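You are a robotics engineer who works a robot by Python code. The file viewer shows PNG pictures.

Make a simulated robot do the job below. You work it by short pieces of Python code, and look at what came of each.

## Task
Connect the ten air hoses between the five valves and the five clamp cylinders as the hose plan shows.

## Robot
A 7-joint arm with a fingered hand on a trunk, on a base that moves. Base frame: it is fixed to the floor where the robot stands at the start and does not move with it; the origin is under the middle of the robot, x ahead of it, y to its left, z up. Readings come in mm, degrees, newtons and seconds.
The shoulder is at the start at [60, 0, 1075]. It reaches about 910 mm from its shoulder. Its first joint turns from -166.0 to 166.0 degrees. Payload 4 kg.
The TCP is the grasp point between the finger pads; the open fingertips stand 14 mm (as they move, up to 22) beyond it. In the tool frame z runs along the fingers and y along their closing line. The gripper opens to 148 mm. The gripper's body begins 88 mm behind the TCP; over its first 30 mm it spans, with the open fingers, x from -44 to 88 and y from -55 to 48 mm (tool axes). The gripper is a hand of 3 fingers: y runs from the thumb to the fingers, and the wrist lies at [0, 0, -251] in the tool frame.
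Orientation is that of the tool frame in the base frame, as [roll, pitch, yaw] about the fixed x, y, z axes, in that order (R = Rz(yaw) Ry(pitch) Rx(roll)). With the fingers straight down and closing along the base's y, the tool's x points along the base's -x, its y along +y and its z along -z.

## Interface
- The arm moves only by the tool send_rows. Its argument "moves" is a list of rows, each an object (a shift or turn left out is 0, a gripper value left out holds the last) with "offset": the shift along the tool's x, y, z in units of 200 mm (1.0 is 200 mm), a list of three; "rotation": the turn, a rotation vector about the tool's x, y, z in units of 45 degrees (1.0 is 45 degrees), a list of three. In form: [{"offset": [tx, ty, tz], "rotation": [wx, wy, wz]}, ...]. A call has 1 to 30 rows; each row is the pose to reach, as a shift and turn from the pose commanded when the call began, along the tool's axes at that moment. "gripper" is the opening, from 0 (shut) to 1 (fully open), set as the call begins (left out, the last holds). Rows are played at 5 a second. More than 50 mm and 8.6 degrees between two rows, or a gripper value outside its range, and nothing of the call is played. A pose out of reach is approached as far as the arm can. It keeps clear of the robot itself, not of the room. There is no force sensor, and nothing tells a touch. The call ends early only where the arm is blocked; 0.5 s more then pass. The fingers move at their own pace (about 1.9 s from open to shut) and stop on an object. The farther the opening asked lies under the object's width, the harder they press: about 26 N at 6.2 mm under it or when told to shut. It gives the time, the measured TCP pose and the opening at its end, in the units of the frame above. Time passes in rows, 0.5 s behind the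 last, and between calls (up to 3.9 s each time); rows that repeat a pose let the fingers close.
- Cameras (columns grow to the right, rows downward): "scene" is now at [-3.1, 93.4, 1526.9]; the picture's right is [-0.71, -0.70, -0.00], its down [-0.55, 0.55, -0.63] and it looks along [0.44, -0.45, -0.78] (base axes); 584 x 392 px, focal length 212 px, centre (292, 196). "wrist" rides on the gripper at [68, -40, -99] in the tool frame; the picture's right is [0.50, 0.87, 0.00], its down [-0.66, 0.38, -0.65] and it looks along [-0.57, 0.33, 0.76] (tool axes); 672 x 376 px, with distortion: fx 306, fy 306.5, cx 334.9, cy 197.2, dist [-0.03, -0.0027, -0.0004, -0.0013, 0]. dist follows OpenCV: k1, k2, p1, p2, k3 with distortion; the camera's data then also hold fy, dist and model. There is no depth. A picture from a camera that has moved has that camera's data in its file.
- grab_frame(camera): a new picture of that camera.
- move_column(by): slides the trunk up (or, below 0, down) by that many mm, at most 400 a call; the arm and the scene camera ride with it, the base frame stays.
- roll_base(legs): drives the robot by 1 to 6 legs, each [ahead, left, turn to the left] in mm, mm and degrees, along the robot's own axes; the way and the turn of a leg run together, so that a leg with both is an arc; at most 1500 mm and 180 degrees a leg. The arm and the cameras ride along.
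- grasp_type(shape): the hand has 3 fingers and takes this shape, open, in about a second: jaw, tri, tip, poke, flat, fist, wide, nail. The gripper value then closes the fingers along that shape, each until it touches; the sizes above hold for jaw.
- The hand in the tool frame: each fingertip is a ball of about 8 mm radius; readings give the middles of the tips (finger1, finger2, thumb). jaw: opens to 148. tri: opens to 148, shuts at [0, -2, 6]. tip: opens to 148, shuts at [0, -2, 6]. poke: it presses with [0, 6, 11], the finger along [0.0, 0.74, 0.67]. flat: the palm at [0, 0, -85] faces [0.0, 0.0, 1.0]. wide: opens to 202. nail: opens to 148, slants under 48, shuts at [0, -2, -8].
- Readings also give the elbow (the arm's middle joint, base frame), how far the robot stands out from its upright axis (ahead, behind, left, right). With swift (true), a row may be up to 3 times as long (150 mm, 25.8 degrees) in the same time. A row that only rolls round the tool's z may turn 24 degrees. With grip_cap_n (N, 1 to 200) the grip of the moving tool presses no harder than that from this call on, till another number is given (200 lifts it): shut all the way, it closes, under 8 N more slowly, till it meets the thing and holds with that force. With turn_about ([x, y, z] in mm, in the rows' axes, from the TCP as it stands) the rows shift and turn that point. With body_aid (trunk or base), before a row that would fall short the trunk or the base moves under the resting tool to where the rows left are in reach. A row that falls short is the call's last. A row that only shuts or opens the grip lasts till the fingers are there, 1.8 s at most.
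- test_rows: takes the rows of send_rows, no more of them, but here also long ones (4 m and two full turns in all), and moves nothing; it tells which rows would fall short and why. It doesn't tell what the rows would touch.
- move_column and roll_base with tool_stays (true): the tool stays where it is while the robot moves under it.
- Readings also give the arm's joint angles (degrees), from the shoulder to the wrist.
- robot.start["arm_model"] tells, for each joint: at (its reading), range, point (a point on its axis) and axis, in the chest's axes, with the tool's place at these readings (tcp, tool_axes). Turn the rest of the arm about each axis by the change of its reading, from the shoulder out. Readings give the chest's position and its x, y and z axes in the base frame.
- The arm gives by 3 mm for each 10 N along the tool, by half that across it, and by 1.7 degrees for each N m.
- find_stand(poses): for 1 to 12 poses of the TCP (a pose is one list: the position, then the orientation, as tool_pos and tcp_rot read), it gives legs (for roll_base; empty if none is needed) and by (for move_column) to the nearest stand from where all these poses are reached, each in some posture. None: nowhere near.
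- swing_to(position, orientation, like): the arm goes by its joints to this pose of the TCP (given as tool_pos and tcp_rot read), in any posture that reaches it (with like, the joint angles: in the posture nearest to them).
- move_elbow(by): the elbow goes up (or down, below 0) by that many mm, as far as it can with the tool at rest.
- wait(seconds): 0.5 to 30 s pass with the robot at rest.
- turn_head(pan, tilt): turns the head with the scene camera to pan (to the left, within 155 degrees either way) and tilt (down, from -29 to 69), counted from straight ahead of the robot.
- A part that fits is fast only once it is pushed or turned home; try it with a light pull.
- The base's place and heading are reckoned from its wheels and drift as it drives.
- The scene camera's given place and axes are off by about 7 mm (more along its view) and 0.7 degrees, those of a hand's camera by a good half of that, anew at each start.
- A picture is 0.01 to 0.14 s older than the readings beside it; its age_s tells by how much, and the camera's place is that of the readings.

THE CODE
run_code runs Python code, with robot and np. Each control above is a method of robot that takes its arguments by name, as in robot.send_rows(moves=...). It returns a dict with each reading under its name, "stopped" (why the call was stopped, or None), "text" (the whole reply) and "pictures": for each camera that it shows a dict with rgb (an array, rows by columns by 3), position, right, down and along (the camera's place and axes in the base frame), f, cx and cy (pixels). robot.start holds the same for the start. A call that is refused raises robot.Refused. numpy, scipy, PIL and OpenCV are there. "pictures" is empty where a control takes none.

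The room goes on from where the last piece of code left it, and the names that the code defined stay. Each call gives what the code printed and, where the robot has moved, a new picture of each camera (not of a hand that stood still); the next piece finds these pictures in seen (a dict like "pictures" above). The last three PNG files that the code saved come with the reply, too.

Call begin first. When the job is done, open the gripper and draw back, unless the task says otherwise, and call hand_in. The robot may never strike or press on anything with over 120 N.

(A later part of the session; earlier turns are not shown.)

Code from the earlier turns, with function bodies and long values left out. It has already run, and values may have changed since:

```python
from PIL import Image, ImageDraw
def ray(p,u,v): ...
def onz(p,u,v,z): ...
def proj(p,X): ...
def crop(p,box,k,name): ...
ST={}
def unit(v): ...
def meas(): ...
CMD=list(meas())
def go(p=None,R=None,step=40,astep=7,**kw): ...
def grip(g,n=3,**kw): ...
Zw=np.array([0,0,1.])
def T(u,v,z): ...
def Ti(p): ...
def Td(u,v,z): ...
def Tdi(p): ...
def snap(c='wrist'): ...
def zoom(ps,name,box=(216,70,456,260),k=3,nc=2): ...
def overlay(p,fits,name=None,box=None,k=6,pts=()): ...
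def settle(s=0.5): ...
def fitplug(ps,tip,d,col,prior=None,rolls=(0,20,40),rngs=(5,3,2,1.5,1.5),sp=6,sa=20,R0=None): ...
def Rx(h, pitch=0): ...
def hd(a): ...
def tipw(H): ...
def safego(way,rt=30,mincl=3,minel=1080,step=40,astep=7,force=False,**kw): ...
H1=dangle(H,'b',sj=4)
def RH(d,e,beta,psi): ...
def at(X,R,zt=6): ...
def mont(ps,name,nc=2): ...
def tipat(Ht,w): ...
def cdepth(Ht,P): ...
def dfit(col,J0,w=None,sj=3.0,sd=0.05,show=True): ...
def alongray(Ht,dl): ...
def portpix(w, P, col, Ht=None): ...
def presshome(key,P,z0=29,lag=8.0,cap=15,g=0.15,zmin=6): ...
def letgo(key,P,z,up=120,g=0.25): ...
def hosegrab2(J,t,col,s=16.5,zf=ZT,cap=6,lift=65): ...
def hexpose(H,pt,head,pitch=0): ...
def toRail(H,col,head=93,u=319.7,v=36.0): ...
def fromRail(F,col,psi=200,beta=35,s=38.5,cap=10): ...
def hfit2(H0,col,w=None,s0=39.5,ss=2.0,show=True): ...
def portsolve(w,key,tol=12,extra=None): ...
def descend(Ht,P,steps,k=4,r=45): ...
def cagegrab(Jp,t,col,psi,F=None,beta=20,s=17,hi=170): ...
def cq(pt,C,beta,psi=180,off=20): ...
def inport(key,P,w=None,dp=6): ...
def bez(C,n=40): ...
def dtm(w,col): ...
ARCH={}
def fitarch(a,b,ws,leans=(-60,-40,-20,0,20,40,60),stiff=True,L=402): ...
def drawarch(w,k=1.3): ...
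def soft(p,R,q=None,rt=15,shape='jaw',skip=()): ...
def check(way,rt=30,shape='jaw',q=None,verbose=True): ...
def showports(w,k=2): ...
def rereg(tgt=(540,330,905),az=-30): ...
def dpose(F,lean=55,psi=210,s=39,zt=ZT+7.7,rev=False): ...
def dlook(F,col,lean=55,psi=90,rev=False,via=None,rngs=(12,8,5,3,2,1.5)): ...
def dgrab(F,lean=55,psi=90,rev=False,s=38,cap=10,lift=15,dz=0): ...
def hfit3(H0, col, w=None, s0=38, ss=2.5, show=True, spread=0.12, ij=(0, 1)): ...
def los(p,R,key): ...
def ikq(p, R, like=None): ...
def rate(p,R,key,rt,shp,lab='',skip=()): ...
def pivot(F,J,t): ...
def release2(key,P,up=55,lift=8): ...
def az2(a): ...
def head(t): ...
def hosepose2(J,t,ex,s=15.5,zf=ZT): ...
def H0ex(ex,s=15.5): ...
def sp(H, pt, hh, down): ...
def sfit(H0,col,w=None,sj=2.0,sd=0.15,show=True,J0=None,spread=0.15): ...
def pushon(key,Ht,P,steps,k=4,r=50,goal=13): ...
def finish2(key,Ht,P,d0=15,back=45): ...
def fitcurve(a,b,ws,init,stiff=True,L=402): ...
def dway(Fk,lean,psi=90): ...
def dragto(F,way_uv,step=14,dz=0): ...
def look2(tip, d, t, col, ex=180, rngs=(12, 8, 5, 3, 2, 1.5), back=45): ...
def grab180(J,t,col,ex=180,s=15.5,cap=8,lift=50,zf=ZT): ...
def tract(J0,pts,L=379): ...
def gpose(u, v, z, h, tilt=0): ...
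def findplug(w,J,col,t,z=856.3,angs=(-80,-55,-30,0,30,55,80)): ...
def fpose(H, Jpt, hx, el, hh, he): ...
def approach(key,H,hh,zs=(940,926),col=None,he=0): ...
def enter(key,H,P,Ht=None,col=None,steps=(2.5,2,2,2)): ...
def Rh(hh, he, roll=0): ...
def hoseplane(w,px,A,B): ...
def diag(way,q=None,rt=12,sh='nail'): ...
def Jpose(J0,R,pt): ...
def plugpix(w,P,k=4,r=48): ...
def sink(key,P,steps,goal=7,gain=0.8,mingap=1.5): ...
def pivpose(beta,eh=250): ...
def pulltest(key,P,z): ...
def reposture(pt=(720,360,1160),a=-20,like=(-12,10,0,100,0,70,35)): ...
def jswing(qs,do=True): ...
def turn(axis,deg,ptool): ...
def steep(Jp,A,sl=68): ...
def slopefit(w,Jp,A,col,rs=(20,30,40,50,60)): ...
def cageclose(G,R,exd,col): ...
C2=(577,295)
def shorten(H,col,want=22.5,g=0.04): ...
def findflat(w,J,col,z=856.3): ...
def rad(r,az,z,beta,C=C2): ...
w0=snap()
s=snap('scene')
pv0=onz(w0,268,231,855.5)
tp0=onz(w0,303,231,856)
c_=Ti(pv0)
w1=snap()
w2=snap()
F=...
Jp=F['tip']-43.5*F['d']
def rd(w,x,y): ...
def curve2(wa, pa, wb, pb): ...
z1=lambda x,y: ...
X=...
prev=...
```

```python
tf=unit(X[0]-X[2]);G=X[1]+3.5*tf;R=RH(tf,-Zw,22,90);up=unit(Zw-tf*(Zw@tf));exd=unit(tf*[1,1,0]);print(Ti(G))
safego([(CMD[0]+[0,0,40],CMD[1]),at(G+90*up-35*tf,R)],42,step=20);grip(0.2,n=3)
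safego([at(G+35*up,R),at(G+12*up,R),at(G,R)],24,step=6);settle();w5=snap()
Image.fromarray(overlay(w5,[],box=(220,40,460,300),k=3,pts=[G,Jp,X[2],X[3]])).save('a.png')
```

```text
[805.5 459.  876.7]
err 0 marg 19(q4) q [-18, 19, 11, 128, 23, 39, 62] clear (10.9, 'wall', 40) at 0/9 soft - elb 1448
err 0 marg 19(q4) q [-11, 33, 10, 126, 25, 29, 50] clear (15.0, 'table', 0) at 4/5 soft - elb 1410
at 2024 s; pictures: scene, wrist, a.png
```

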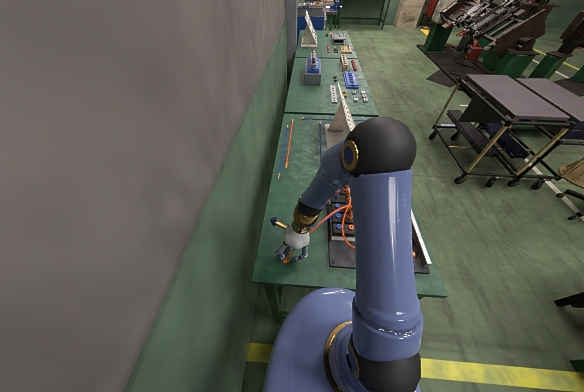

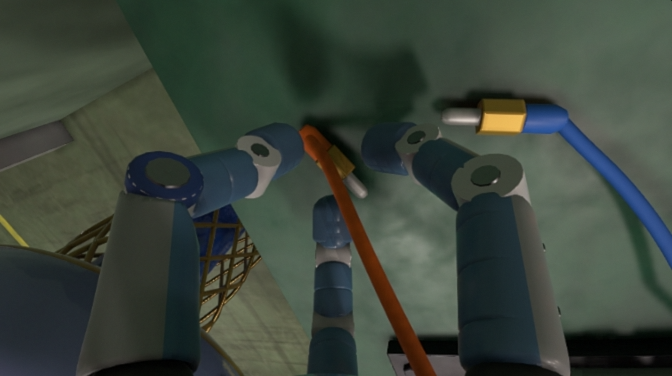

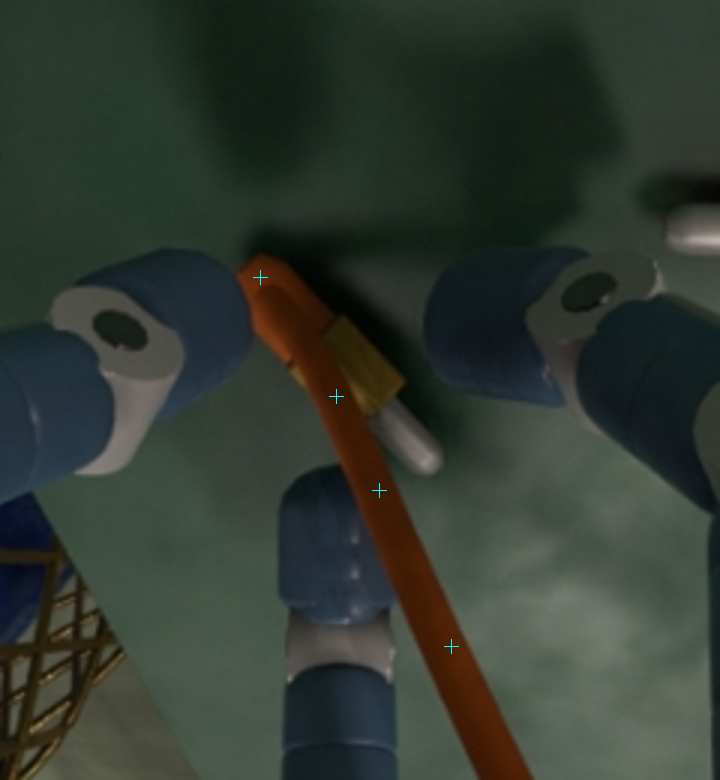

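```python
go(*at(G+3*tf,R),step=2);print(grip(0,n=6,grip_cap_n=10));w6=snap()
go(CMD[0]+[0,0,25]-3*exd,step=5);w7=snap()
safego([cq((790,445,950),C2,-8,90,0),cq((770,435,975),C2,4,90,0)],10,step=8,astep=3);settle(2);w8=snap();print(ST['finger_gap'],ST['fingertips'])
zoom([w6,w7,w8],'a.png',(240,40,440,280),2.8,3);H=dfit('o',np.array([-2,-3,31.]),w8,sj=5);Image.fromarray(H['img']).save('b.png')
```

```text
(0.0, [[7.5, 4.5, 8.0], [-10.2, 5.2, 7.1], [0.2, -9.8, 7.7]])
err 0 marg 20(q4) q [-34, 15, -6, 127, -4, 38, 86] clear (57.0, 'table', 0) at 0/6 soft - elb 1435
0.0 [[7.5, 4.5, 8.0], [-9.3, 4.5, 6.9], [-0.6, -9.6, 7.3]]
dangle tip [-6.6 -7.2 83.7] J [-6.6 -5.3 37.8] off [-1.3 -1.1] score 37.2 43 sd [0.5 0.2 1.2]
at 2034 s; pictures: scene, wrist, a.png, b.png
```

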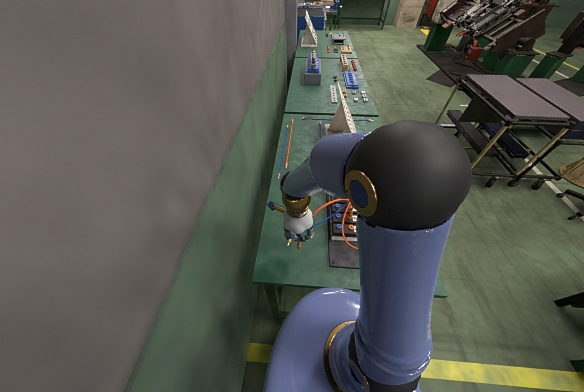

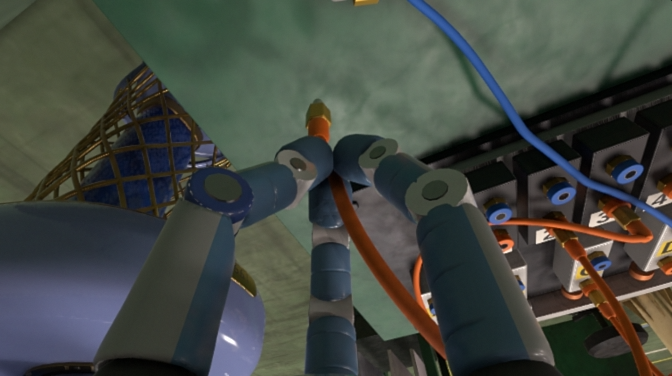

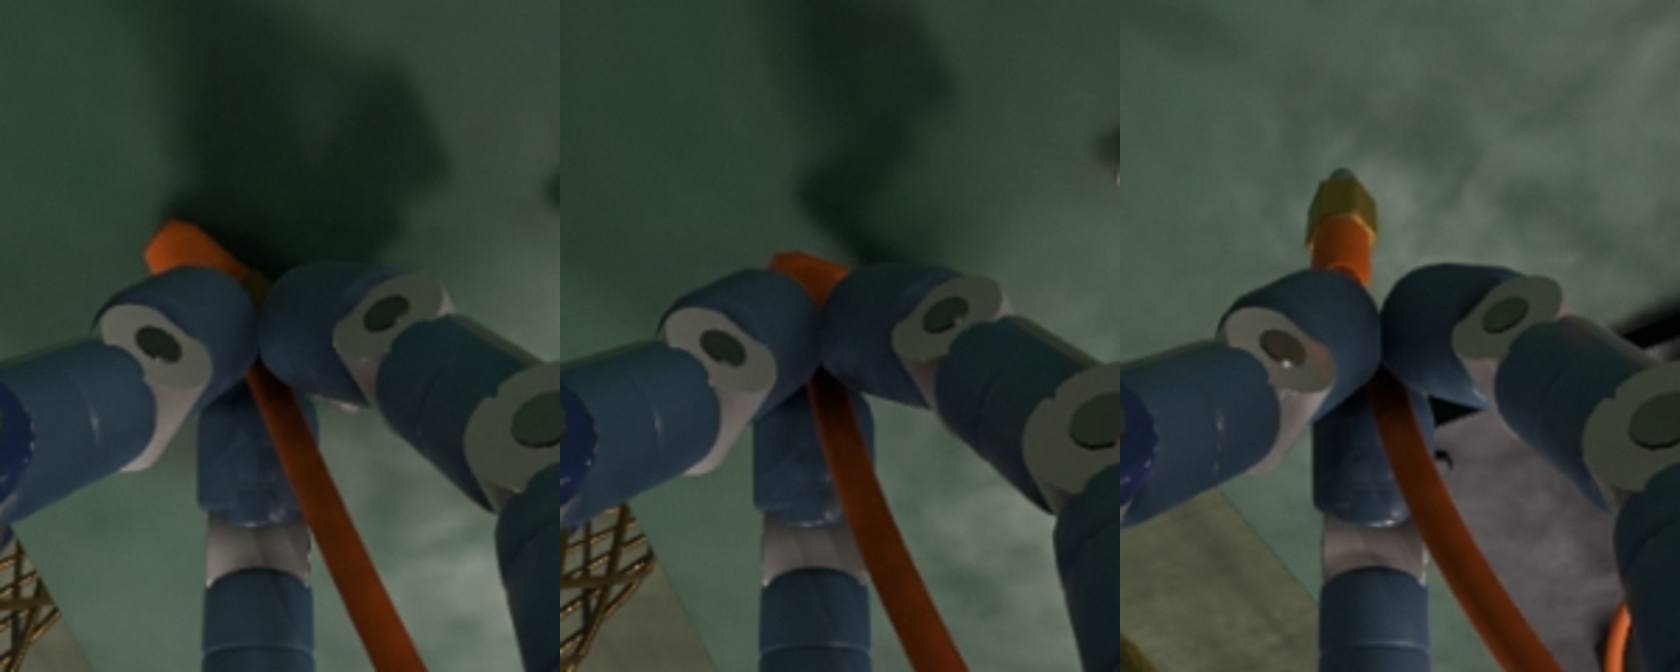

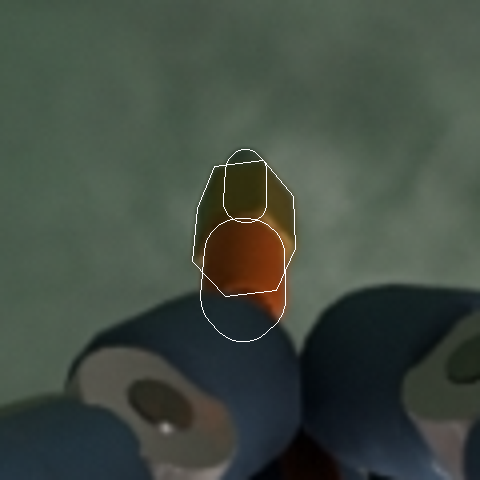

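```python
import inspect
w=snap();s=snap('scene');mont([w,s],'a.png',2);print(ST['finger_gap'],Ti(CMD[0]),ST['joint angles'],ST['shape'])
C2=(577,295)
way=[cq((700,445,1015),C2,-4,90,0),cq((590,450,1030),C2,-6,90,0),cq((480,425,1060),C2,0,90,0),cq((400,350,1072),C2,5,90,0),cq((372,255,1072),C2,5,90,0),cq((385,180,1055),C2,5,90,0),cq((418,155,1015),C2,5,90,0)]
diag(way,rt=12,sh='jaw')
print({k:Q[::max(1,len(Q)//6)].round().tolist() for k,Q in ARCH.items()})
```

```text
0.0 [770.3 435.2 981. ] [-33.9, 14.7, -5.6, 127.3, -4.1, 37.4, 85.8] jaw
[ 700.  445. 1021.] wr [ 689.  431. 1271.] [-18, 7, -6, 129, 5, 47, 48] err 0 (130.3, 'valves', 12) [(139, 'Ao3o', 12), (158, 'Dbtail', 0)]
[ 590.  449. 1036.] wr [ 588.  423. 1286.] [-6, 5, -12, 128, 1, 53, -2] err 0 (135.1, 'valves', 0) [(104, 'Ao3o', 12), (194, 'Dbtail', 0)]
[ 480.  425. 1066.] wr [ 480.  425. 1317.] [7, 6, -17, 120, 2, 54, -62] err 0 (112.8, 'Ao', 24) [(85, 'Ao3o', 24), (146, 'Co5o', 19)]
[ 400.  350. 1078.] wr [ 379.  357. 1328.] [20, 22, -14, 96, 11, 64, -111] err 0 (129.8, 'Ao', 0) [(87, 'Co5o', 19), (117, 'Ao3o', 0)]
[ 371.  255. 1078.] wr [ 350.  251. 1328.] [24, 41, -7, 65, 9, 78, -133] err 0 (120.6, 'Co', 12) [(46, 'Co5o', 14), (176, 'Dbtail', 12)]
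[ 385.  180. 1061.] wr [ 366.  168. 1311.] [22, 60, -3, 31, 6, 93, -145] err 0 (112.7, 'Co', 0) [(48, 'Co5o', 3), (131, 'Dbtail', 12)]
[ 418.  155. 1021.] wr [ 401.  140. 1271.] [19, 67, -2, 26, 4, 92, -151] err 0 (72.5, 'Db', 12) [(29, 'Co5o', 7), (77, 'Dbtail', 12)]
{'Co5o': [[420.0, 245.0, 945.0], [425.0, 244.0, 1008.0], [439.0, 227.0, 1066.0], [479.0, 194.0, 1095.0], [530.0, 162.0, 1085.0], [567.0, 149.0, 1039.0], [577.0, 150.0, 975.0]], 'Eb4b': [[482.0, 65.0, 945.0], [493.0, 53.0, 1005.0], [532.0, 45.0, 1053.0], [586.0, 61.0, 1070.0], [630.0, 98.0, 1056.0], [643.0, 143.0, 1019.0], [627.0, 181.0, 970.0]], 'Eo4o': [[420.0, 65.0, 945.0], [459.0, 33.0, 906.0], [509.0, 14.0, 876.0], [567.0, 28.0, 867.0], [609.0, 70.0, 876.0], [615.0, 124.0, 897.0], [589.0, 174.0, 926.0]], 'Ao3o': [[420.0, 425.0, 945.0], [464.0, 424.0, 964.0], [519.0, 433.0, 932.0], [572.0, 421.0, 905.0], [607.0, 380.0, 905.0], [611.0, 318.0, 905.0], [590.0, 261.0, 917.0]], 'Dbtail': [[482.0, 155.0, 945.0], [515.0, 182.0, 945.0], [548.0, 208.0, 938.0], [580.0, 228.0, 925.0], [615.0, 262.0, 912.0], [650.0, 290.0, 903.0], [700.0, 325.0, 885.0], [790.0, 378.0, 858.0]]}
at 2034 s; pictures: a.png
```

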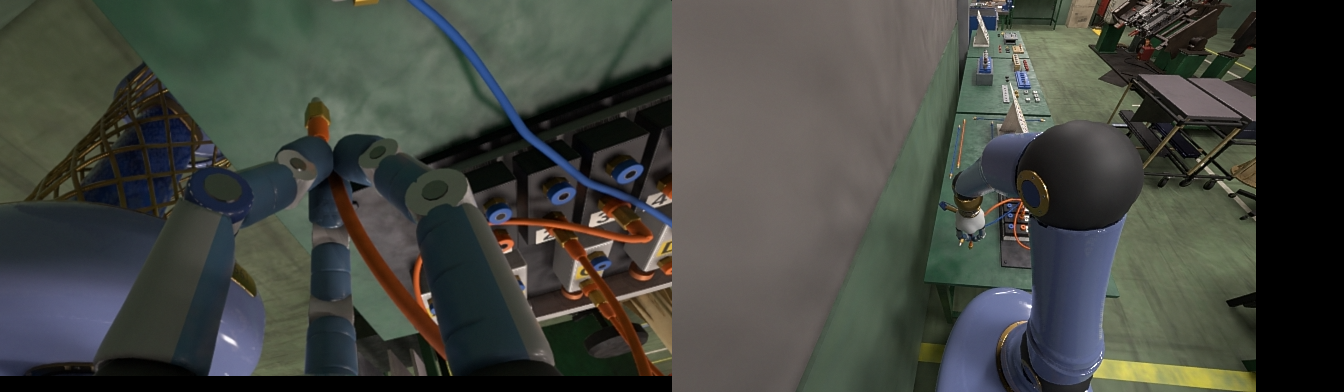

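```python
ims=[]
for p in way[:3]:
    safego([p],12,step=14,astep=5,minel=1000);settle(1);w=snap();ims+=[w,snap('scene')];print(ST['finger_gap'],Tdi(meas()[0]-CMD[0]))
mont(ims,'a.png',2)
```

```text
err 0 marg 18(q4) q [-18, 7, -6, 129, 5, 47, 48] clear (113.5, 'wall', 40) at 0/4 soft - elb 1469
0.0 [-0.1 -0.6 -0.9]
err 0 marg 18(q4) q [-6, 5, -12, 128, 1, 53, -2] clear (125.6, 'valves', 0) at 1/7 soft - elb 1479
0.0 [ 1.   0.4 -0.9]
err 0 marg 20(q4) q [7, 6, -17, 120, 2, 54, -62] clear (112.8, 'Ao', 24) at 8/9 soft - elb 1479
0.0 [2.2 0.7 0.3]
at 2043 s; pictures: scene, wrist, a.png
```

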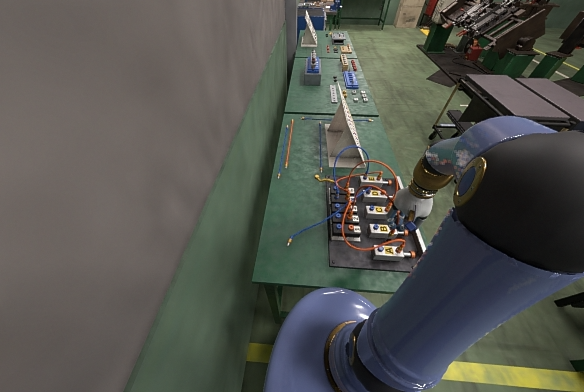

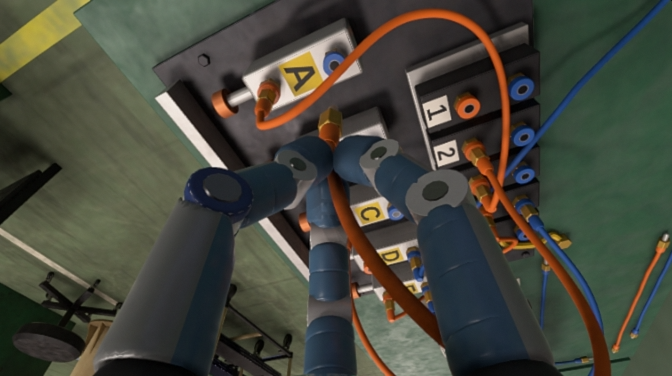

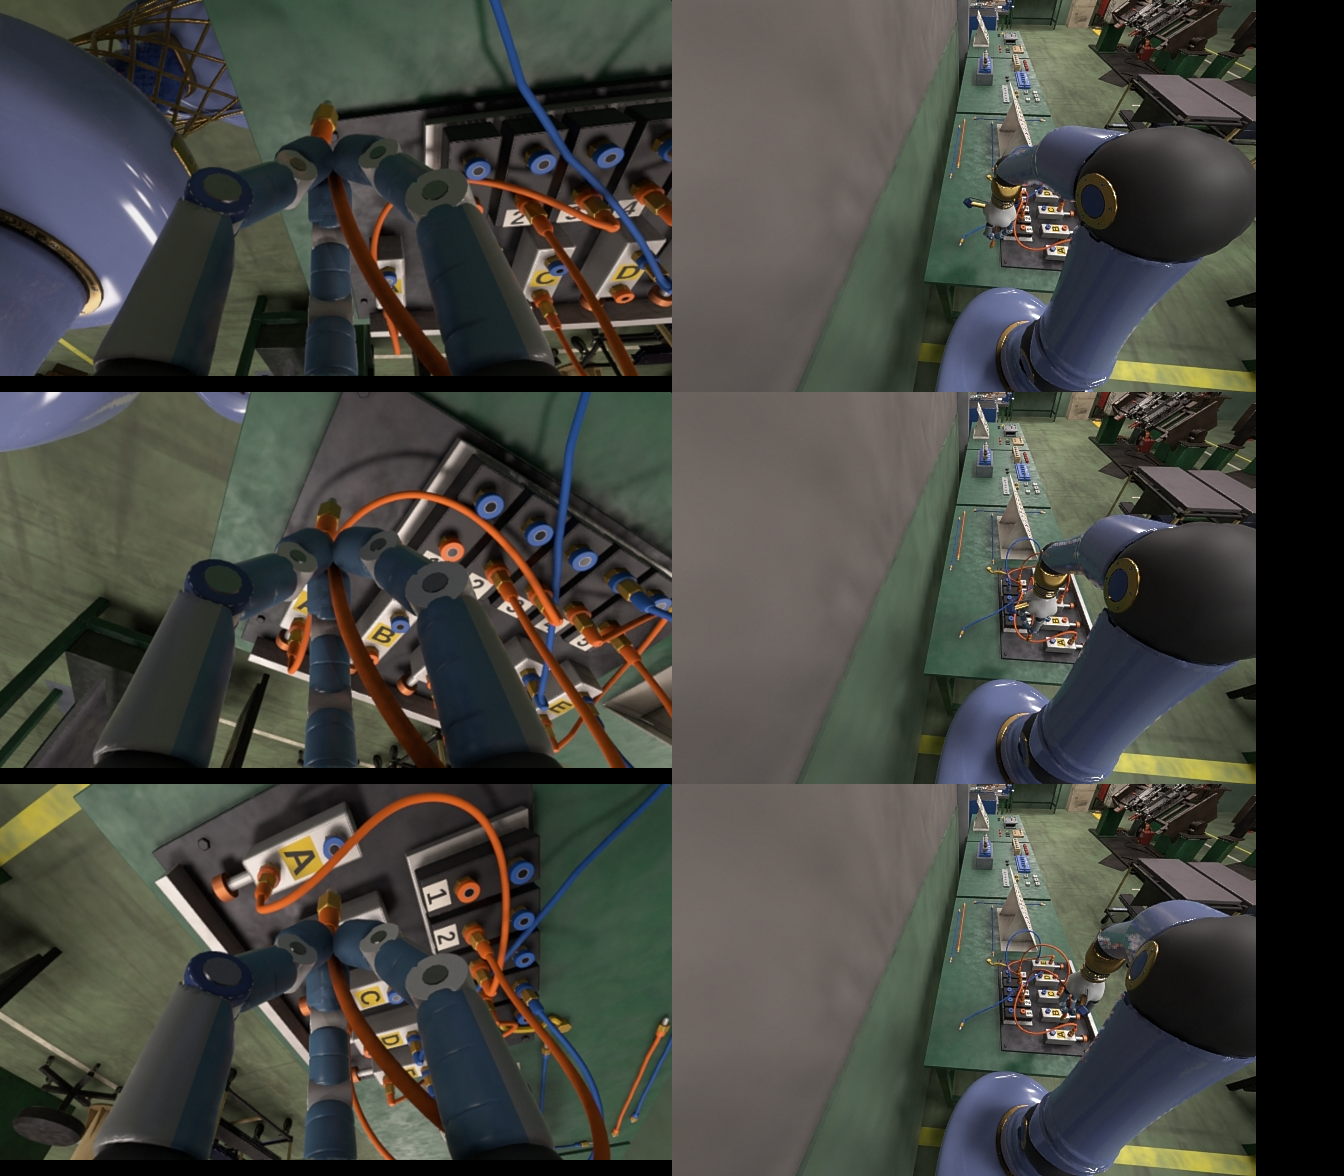

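```python
ims=[]
for p in way[3:6]:
    safego([p],12,step=12,astep=5,minel=1000);settle(1);w=snap();s=snap('scene');ims+=[w,np.array(Image.fromarray(s['rgb']).crop((290,110,490,290)).resize((420,376),Image.BICUBIC))];print(ST['finger_gap'],Tdi(meas()[0]-CMD[0]))
mont(ims,'a.png',2)
```

```text
err 0 marg 29(q4) q [21, 22, -13, 96, 11, 64, -111] clear (109.5, 'Ao', 24) at 1/8 soft - elb 1447
0.0 [ 1.2 -0.5 -0.9]
err 0 marg 37(q6) q [24, 40, -6, 65, 8, 78, -133] clear (120.5, 'Co', 12) at 4/6 soft - elb 1380
0.0 [ 1.3  2.4 -1.3]
err 0 marg 22(q6) q [23, 60, -2, 31, 4, 93, -145] clear (111.5, 'Co', 0) at 2/4 soft - elb 1284
0.0 [-0.5  0.6 -0.9]
at 2055 s; pictures: scene, wrist, a.png
```

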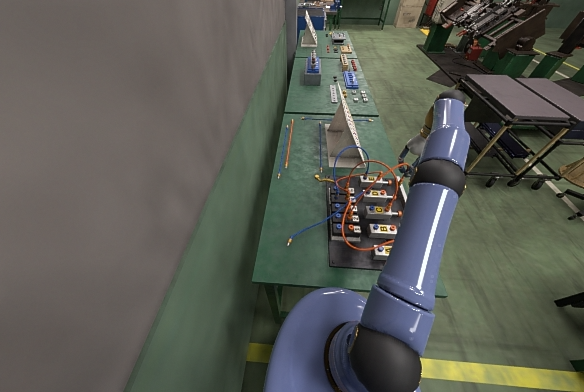

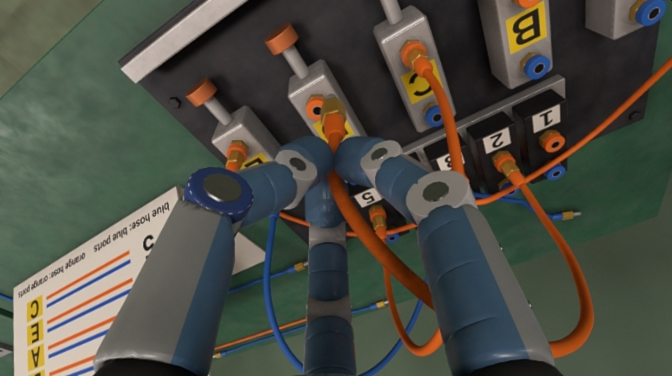

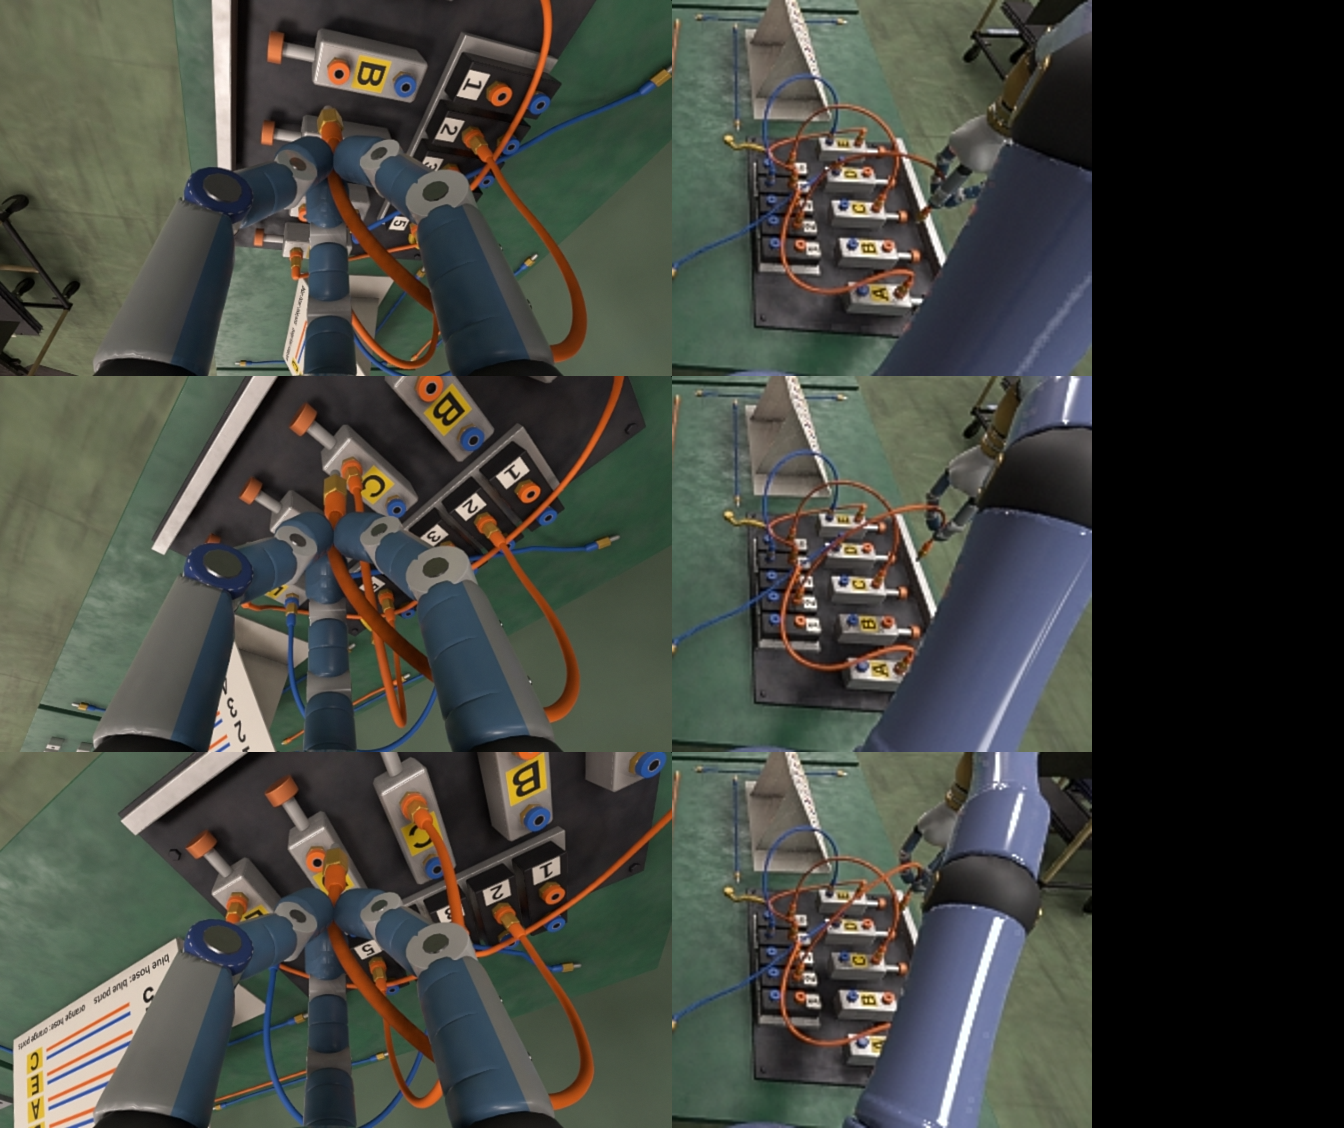

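```python
safego([way[6]],12,step=8,astep=4,minel=1000);settle(2)
H=dfit('o',H['J']);P=portsolve(H['w'],'Do');print('tip-P',Tdi(tipw(H)[0]-P))
Image.fromarray(H['img']).save('a.png')
```

```text
err 0 marg 21(q7) q [19, 66, 0, 26, 3, 92, -151] clear (72.5, 'Db', 12) at 2/3 soft (29, 'Co5o', 7) elb 1250
dangle tip [-1.9 -5.8 84. ] J [ 0.8  1.1 38.6] off [-0.6 -4.8] score 29.3 42 sd [0.6 0.3 1.4]
solve n 4 True d [-2.1  0.2 -1. ] rot [-0.2  0.1  0.1] rms 0.1
tip-P [ 0.2 -0.6 22.1]
at 2061 s; pictures: scene, wrist, a.png
```

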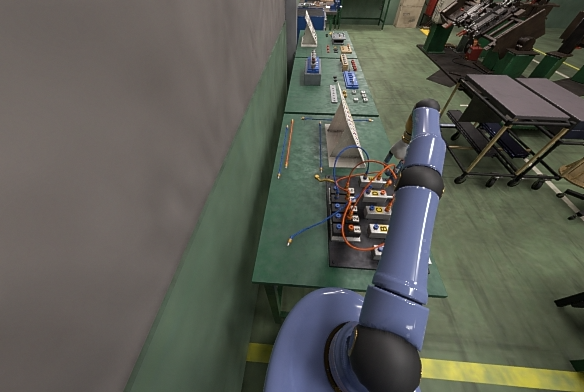

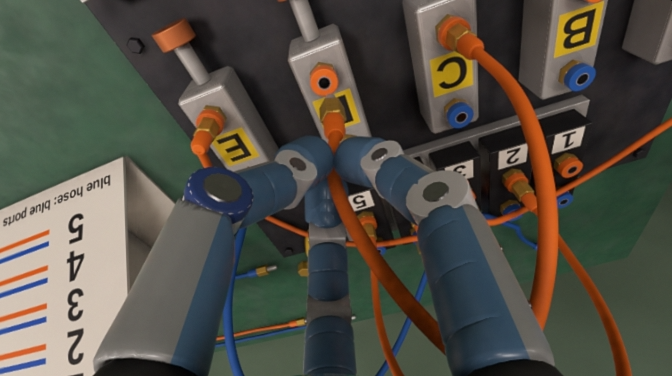

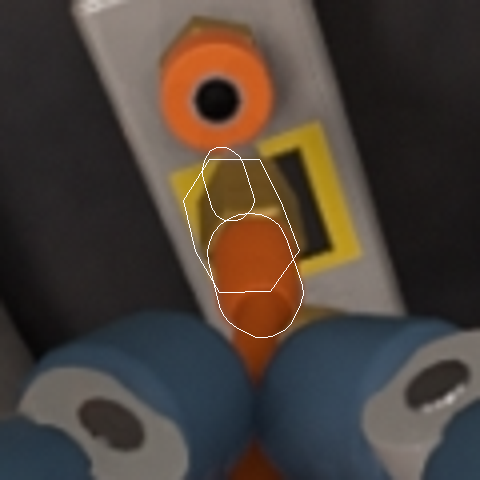

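```python
w0=H['w'];p0=CMD[0].copy()
go(p0+Td([0,30,0]),step=6);settle(2);w1=snap()
H1=dfit('o',np.array([-1.,0,37]),w1)
zoom([w0,w1],'a.png',(295,55,375,165),6,2);Image.fromarray(H1['img']).save('b.png')
print(Tdi(CMD[1][:,0]*100),Tdi(CMD[1][:,1]*100),Tdi(CMD[1][:,2]*100),Ti(w1['position']),ST['fingertips'])
```

```text
Traceback (most recent call last):
  File "code307", line 2, in <module>
    go(p0+Td([0,30,0]),step=6);settle(2);w1=snap()
          ~~^^^^^^^^^^
TypeError: Td() missing 2 required positional arguments: 'v' and 'z'
at 2061 s; pictures: none, as the robot has not moved
```

```python
go(p0+Td(-8,26,0),step=6);settle(2);w1=snap()
H1=dfit('o',np.array([-1.,0,37]),w1)
zoom([w0,w1],'a.png',(295,55,375,165),6,2);Image.fromarray(H1['img']).save('b.png')
print(Tdi(CMD[1][:,0]*100),Tdi(CMD[1][:,1]*100),Tdi(CMD[1][:,2]*100),Ti(w1['position']),ST['fingertips'])
```

```text
dangle tip [-0.5 -2.1 84.2] J [-0.7  2.  38.4] off [-0.4  0.2] score 44.8 55 sd [0.4 0.3 1.1]
[-66.1  75.1   0. ] [74.8 65.8  8.7] [  6.5   5.8 -99.6] [ 327.5  202.  1117.2] [[6.7, 5.2, 7.8], [-9.5, 2.0, 6.8], [-0.6, -9.6, 7.3]]
at 2064 s; pictures: scene, wrist, a.png, b.png
```

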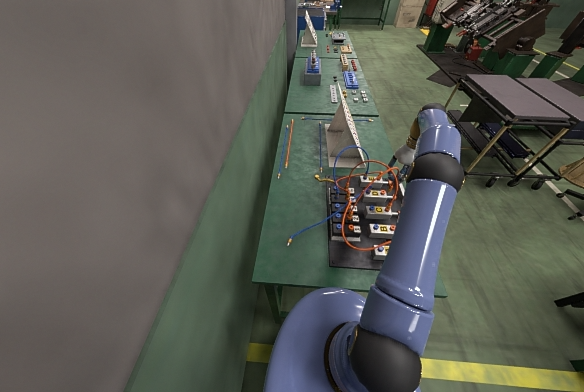

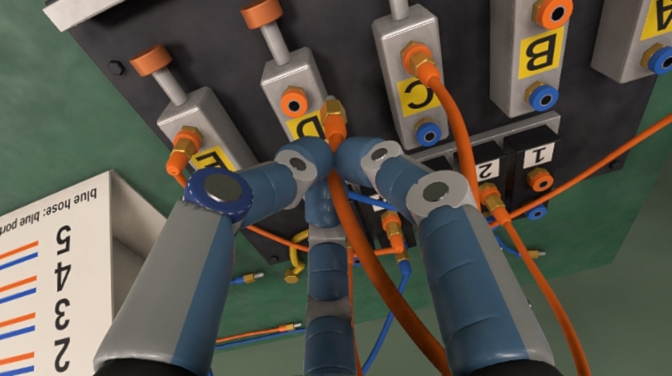

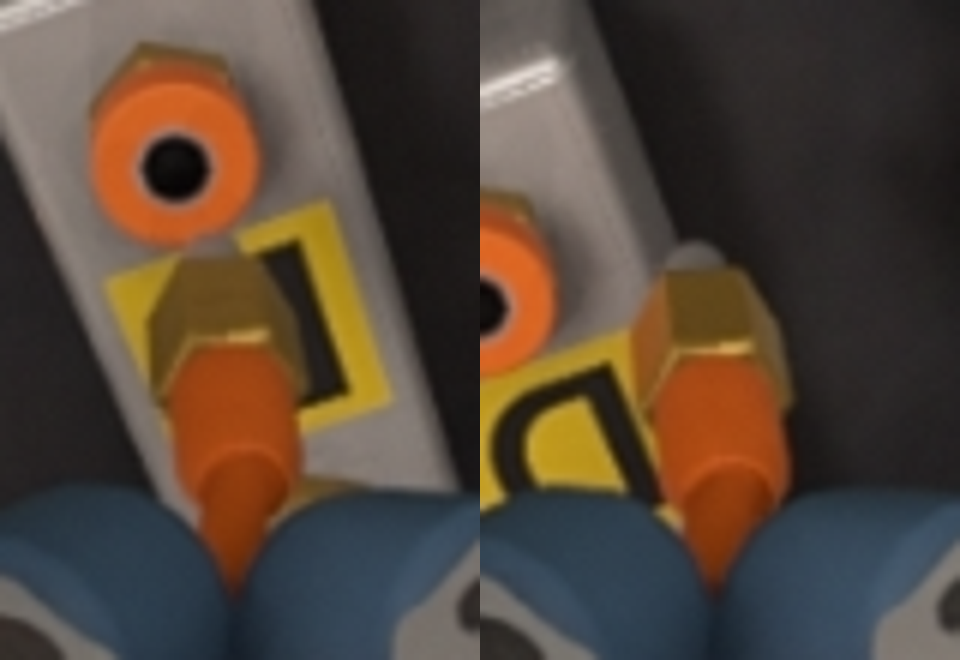

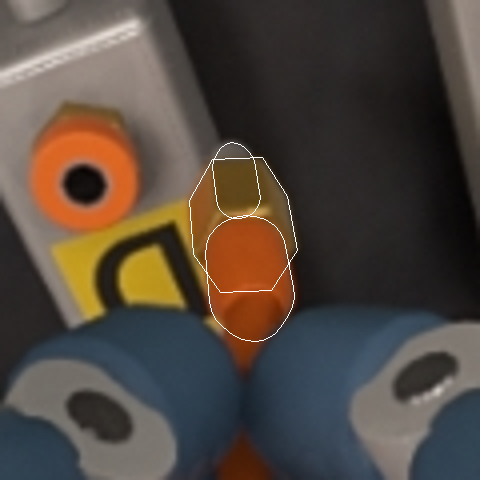

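```python
H=H1;Ht=dict(tip=H['tip'],d=H['d'])
e=P-tipat(Ht,H['w'])[0];go(CMD[0]+[e[0],e[1],e[2]+14],step=4);settle(2)
w=snap();Pn=portsolve(w,'Do');P=P if Pn is None else Pn;e=P-tipat(Ht,w)[0];print('P-tip',Tdi(e))
go(CMD[0]+[e[0],e[1],e[2]+6],step=2);settle(2)
w=snap();e=P-tipat(Ht,w)[0];print('P-tip',Tdi(e));go(CMD[0]+[e[0],e[1],0],step=2);settle(1)
descend(Ht,P,(0.1,2.5,2,2,2),k=6,r=26)
```

```text
solve n 3 False d [-0.9  0.9 -0. ] rot [-0.1 -0.   0. ] rms 0.1
P-tip [  1.3   0.4 -15.1]
P-tip [ 0.7  0.9 -6.6]
cmd -6.0 meas -4.7 lag [-0.5 -0.2 -1.3] gap 0.0
cmd -3.5 meas -4.2 lag [-0.7  1.3  0.7] gap 0.0
cmd -1.5 meas -1.0 lag [ 0.4  0.9 -0.5] gap 0.0
cmd 0.5 meas 0.8 lag [ 0.7  0.6 -0.3] gap 0.0
cmd 2.5 meas 3.1 lag [ 0.8 -0.3 -0.6] gap 0.0
at 2077 s; pictures: scene, wrist, a.png
```

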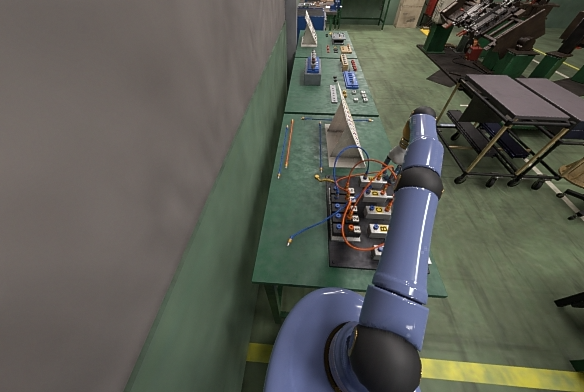

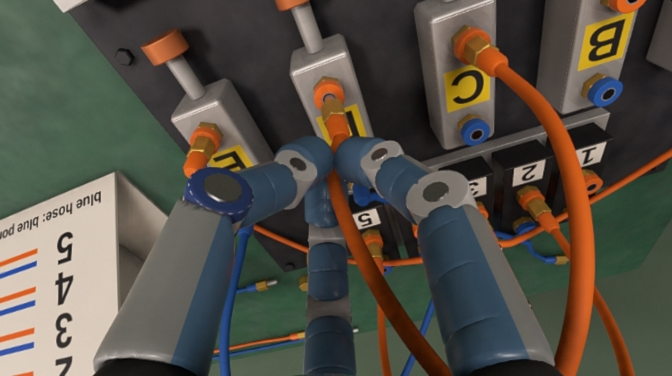

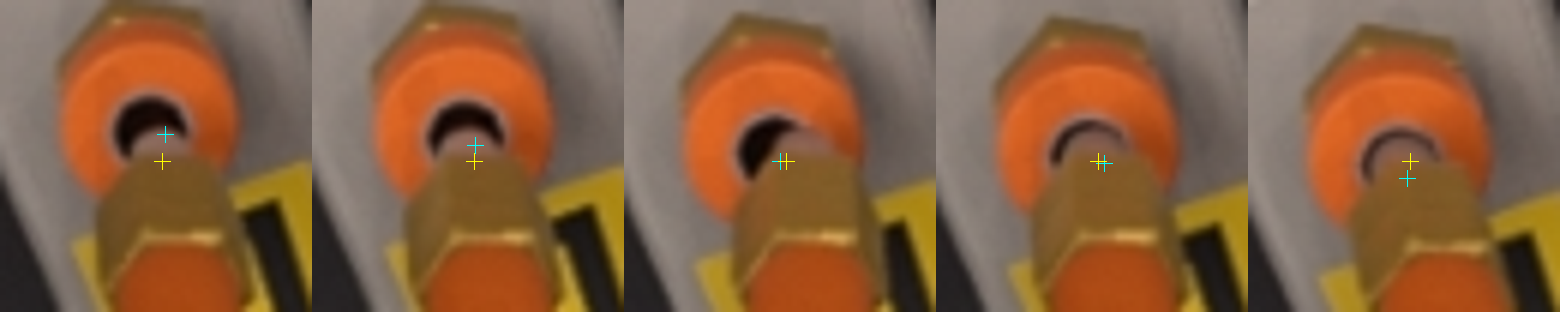

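```python
Pn=portsolve(snap(),'Do');print(Tdi(Pn-P))
F=sink('Do',P,(2,2,2),goal=6.5,mingap=-1)
```

```text
solve n 3 False d [-2.1  0.5 -0.8] rot [-0.   0.   0.1] rms 0.2
[-1.2 -0.4 -0.7]
depth 5.2 lean(top) [3.8 3.3] score 38.4 46
depth 3.5 lean(top) [5.7 3.9] score 32.4 46
   gap 0.0 tcp-P [-3.3 -4.6 78.8] lag [ 0.6 -0.1 -0.8]
depth 4.0 lean(top) [7.8 3.8] score 28.4 38
   gap 0.0 tcp-P [-4.1 -4.9 78.3] lag [1.5 0.7 0.7]
depth 5.1 lean(top) [8.7 5.6] score 20.5 31
   gap 0.0 tcp-P [-7.2 -6.2 76.5] lag [0.1 0.3 0.9]
at 2080 s; pictures: scene, wrist, a.png
```

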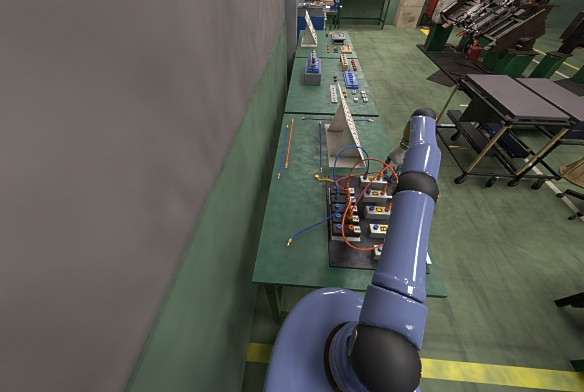

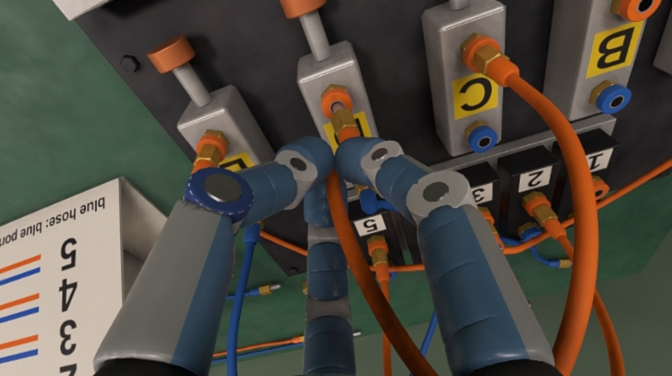

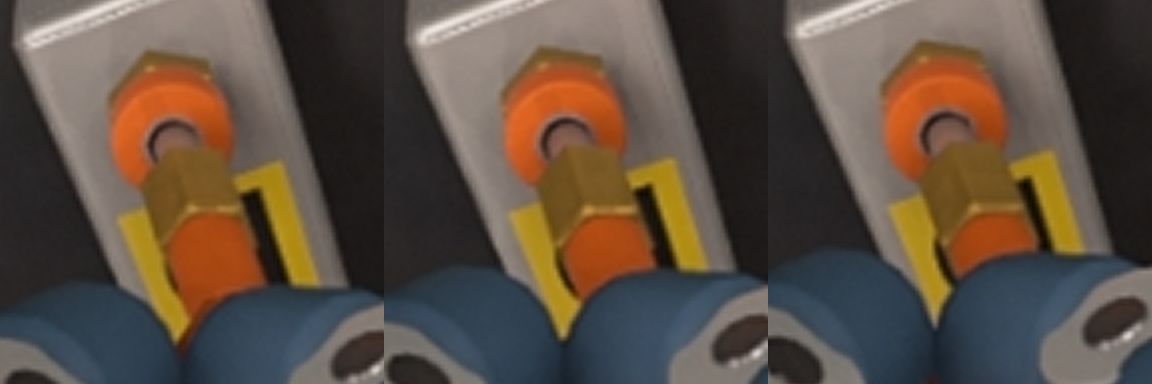

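```python
P=P+0.6*(Pn-P)
go(CMD[0]+Td(2.5,2,2.5),step=1.5);settle(1);w=snap();F=inport('Do',P,w,dp=5);print('tcp-P',Tdi(meas()[0]-P));i1=plugpix(w,P,5,40)
go(CMD[0]+Td(0,0,1.5),step=1.5);settle(1);w=snap();F=inport('Do',P,w,dp=5);print('tcp-P',Tdi(meas()[0]-P));mont([i1,plugpix(w,P,5,40),F['img']],'a.png',3)
```

```text
depth 1.0 lean(top) [7.6 4.1] score 27.2 37
tcp-P [-2.4 -4.3 79.2]
depth 4.6 lean(top) [7.8 4.2] score 31.7 41
tcp-P [-3.2 -4.7 80.2]
at 2083 s; pictures: scene, wrist, a.png
```

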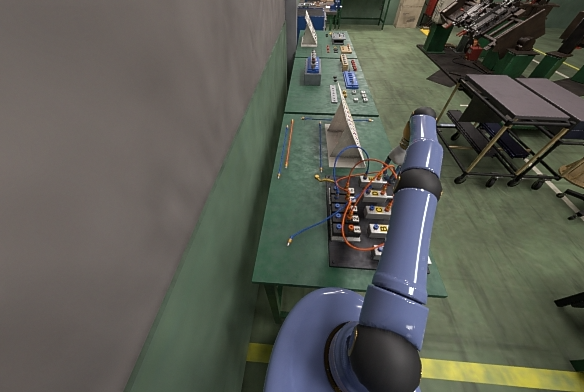

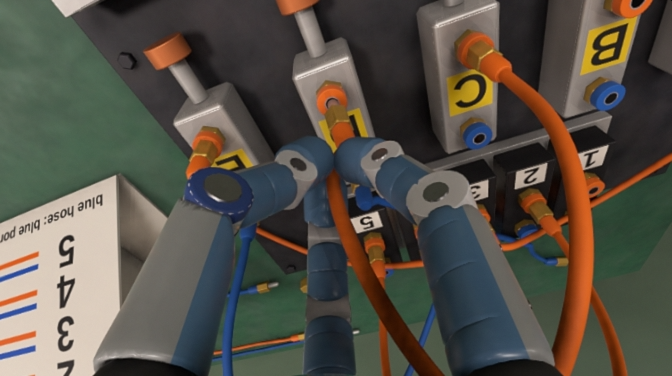

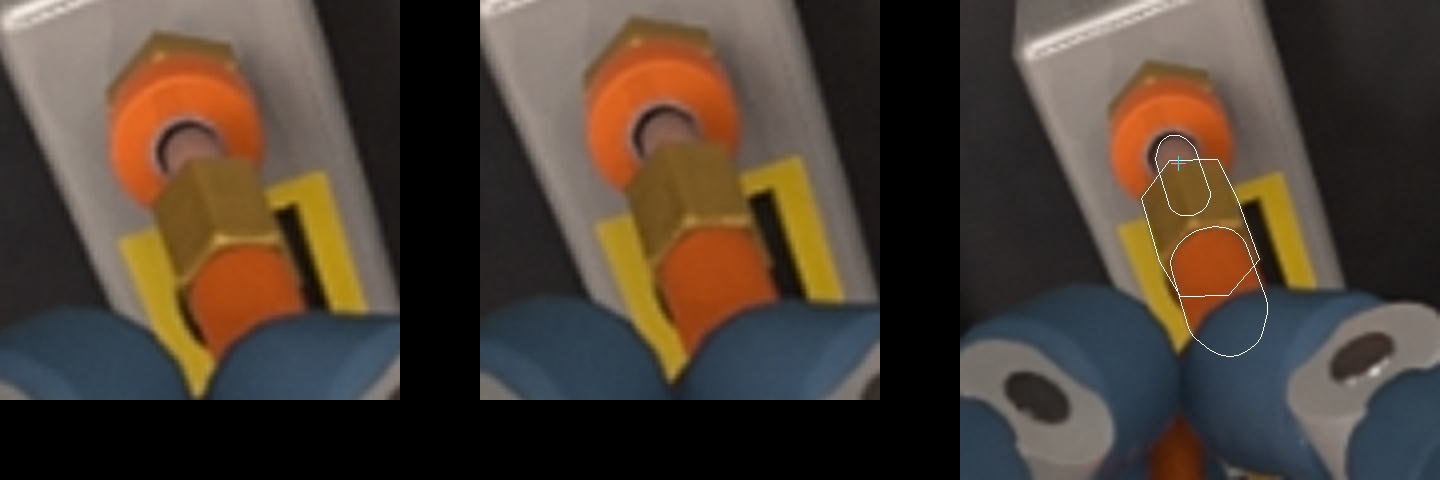

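```python
ims=[]
for e in ((2,2,0),(1.5,1.5,0),(0,0,-1.5),(0,0,-1.5)):
    go(CMD[0]+Td(*e),step=1.2);settle(1);w=snap();F=inport('Do',P,w,dp=5);print('tcp-P',Tdi(meas()[0]-P),'cmd',Tdi(CMD[0]-P),ST['fingertips']);ims.append(plugpix(w,P,5,40))
mont(ims,'a.png',4)
```

```text
depth 0.7 lean(top) [5.2 5.6] score 34.2 47
tcp-P [-1.7 -2.1 79.7] cmd [-2.2 -2.3 80. ] [[6.7, 5.2, 7.8], [-9.5, 2.0, 6.8], [0.2, -8.2, 9.0]]
depth 1.2 lean(top) [7.7 6.3] score 32.2 48
tcp-P [-0.7 -0.3 79.1] cmd [-0.7 -0.8 80. ] [[6.7, 5.2, 7.8], [-9.5, 2.0, 6.8], [0.2, -8.2, 9.0]]
depth 0.4 lean(top) [10.1  8.2] score 29.0 40
tcp-P [-0.8 -0.8 79. ] cmd [-0.7 -0.8 78.5] [[6.7, 5.2, 7.8], [-9.5, 2.0, 6.8], [0.2, -8.2, 9.0]]
depth -45.9 lean(top) [-18.1   6.4] score 17.5 25
tcp-P [-1.6 -0.5 77.6] cmd [-0.7 -0.8 77. ] [[6.7, 5.2, 7.8], [-9.5, 2.0, 6.8], [0.2, -8.2, 9.0]]
at 2090 s; pictures: scene, wrist, a.png
```

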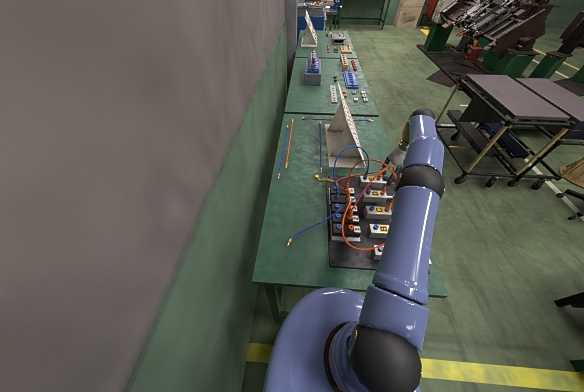

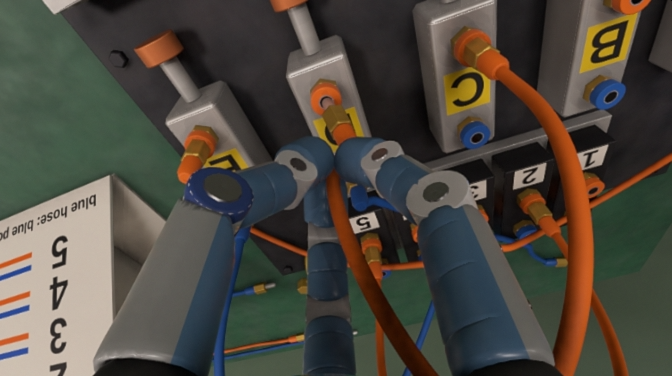

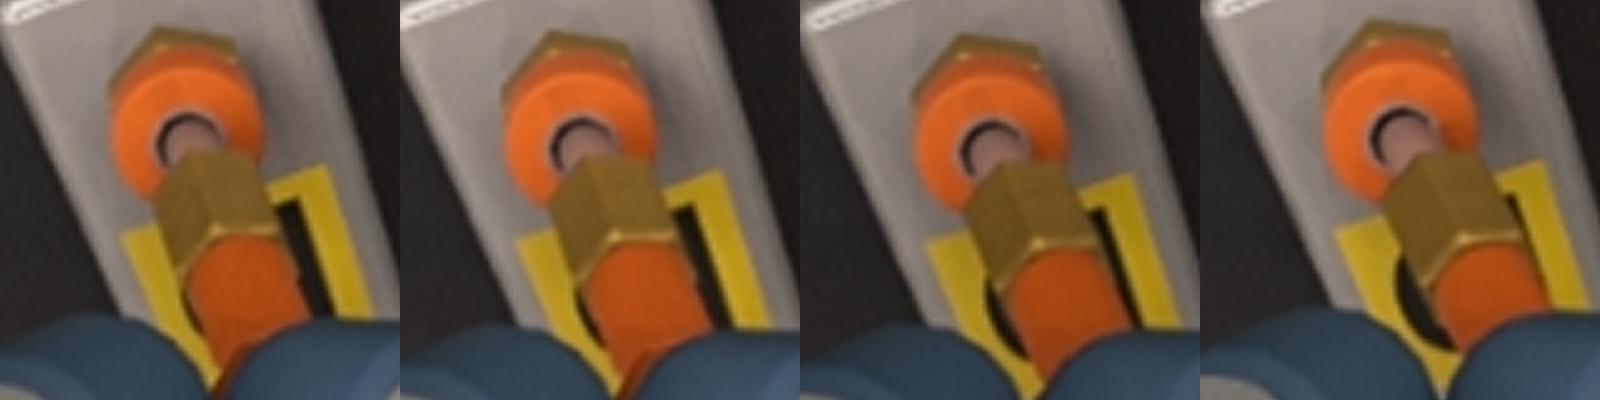

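```python
from scipy.ndimage import map_coordinates
def ringfit(w,P,r0=3.9,show=False):
    # centre of the port mouth from the far half of the pale ring round the hole
    g=w['rgb'].astype(float);g=np.minimum(g[...,0],g[...,2]) if True else g
    v=unit((P-np.array(w['position']))*[1,1,0]);s=np.cross(Zw,v);best=None
    A=np.radians(np.arange(-100,61,10))
    for r in (3.4,3.7,4.0,4.3):
      for a in np.arange(-3,3.01,0.2):
        for b in np.arange(-3,3.01,0.2):
            c=P+a*v+b*s;sc=0
            X=[c+rr*(np.cos(A)[:,None]*v-np.sin(A)[:,None]*s) for rr in (r,r-1.1,r+1.3)]
            uv=proj(w,np.vstack(X));I=map_coordinates(g,[uv[:,1],uv[:,0]],order=1).reshape(3,-1);sc=(I[0]-0.5*I[1]-0.5*I[2]).mean()
            if best is None or sc>best[0]: best=(sc,c,r)
    print('ring d',Tdi(best[1]-P),'r',best[2],'sc %.0f'%best[0]);return best[1]
def leanfit(key,P,w,dp=2,sd=1.0,d0=None):
    best=None;d0=-Zw if d0 is None else d0
    for dd in ([0,0],[.12,0],[-.12,0],[0,.12],[0,-.12]):
        d=unit(d0+Td(dd[0],dd[1],0))
        def pr(t,d):
            m=t+d*(P[2]-t[2])/d[2];return np.r_[(m-P)[:2]/0.4,(P[2]-t[2]-dp)/sd]
        F=fitplug([w],P+dp*d,d,key[1],prior=pr,rngs=(5,3,2,1.5),sp=10,sa=25,rolls=(0,30))
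        if F and (best is None or F['score']>best['score']): best=F
    F=best;F['depth']=P[2]-F['tip'][2];F['img']=overlay(w,[F],k=4,pts=[P]);print('depth %.1f'%F['depth'],'lean(top)',-Tdi(F['d'])[:2]*57,'score',F['score'],F['n'],'tcp-P',Tdi(meas()[0]-P));return F
ims=[]
for e in ((-2,-1.5,1.5),(-2.4,-1.8,0),(-2.4,-1.8,0),(-2,-1.5,0)):
    go(CMD[0]+Td(*e),step=1.5);settle(1);w=snap();Pr=ringfit(w,P);F=leanfit('Do',Pr,w,2,1);ims.append(F['img'])
mont(ims,'a.png',4)
```

```text
ring d [-2.1  0.7  0. ] r 3.4 sc 14
depth 0.0 lean(top) [11.3  7.8] score 27.3 38 tcp-P [-0.4 -3.2 78.2]
ring d [-2.8 -1.7  0. ] r 3.4 sc 11
depth 1.6 lean(top) [6. 8.] score 10.1 15 tcp-P [-2.1 -1.3 79.2]
ring d [-3.4 -2.1  0. ] r 3.4 sc 5
depth -0.5 lean(top) [6.1 6.3] score 20.8 32 tcp-P [-2.2 -3.7 78.8]
ring d [-1.4 -2.8  0. ] r 3.7 sc 4
depth 0.9 lean(top) [3.9 5. ] score 25.5 35 tcp-P [-8.5 -3.7 77.6]
at 2098 s; pictures: scene, wrist, a.png
```

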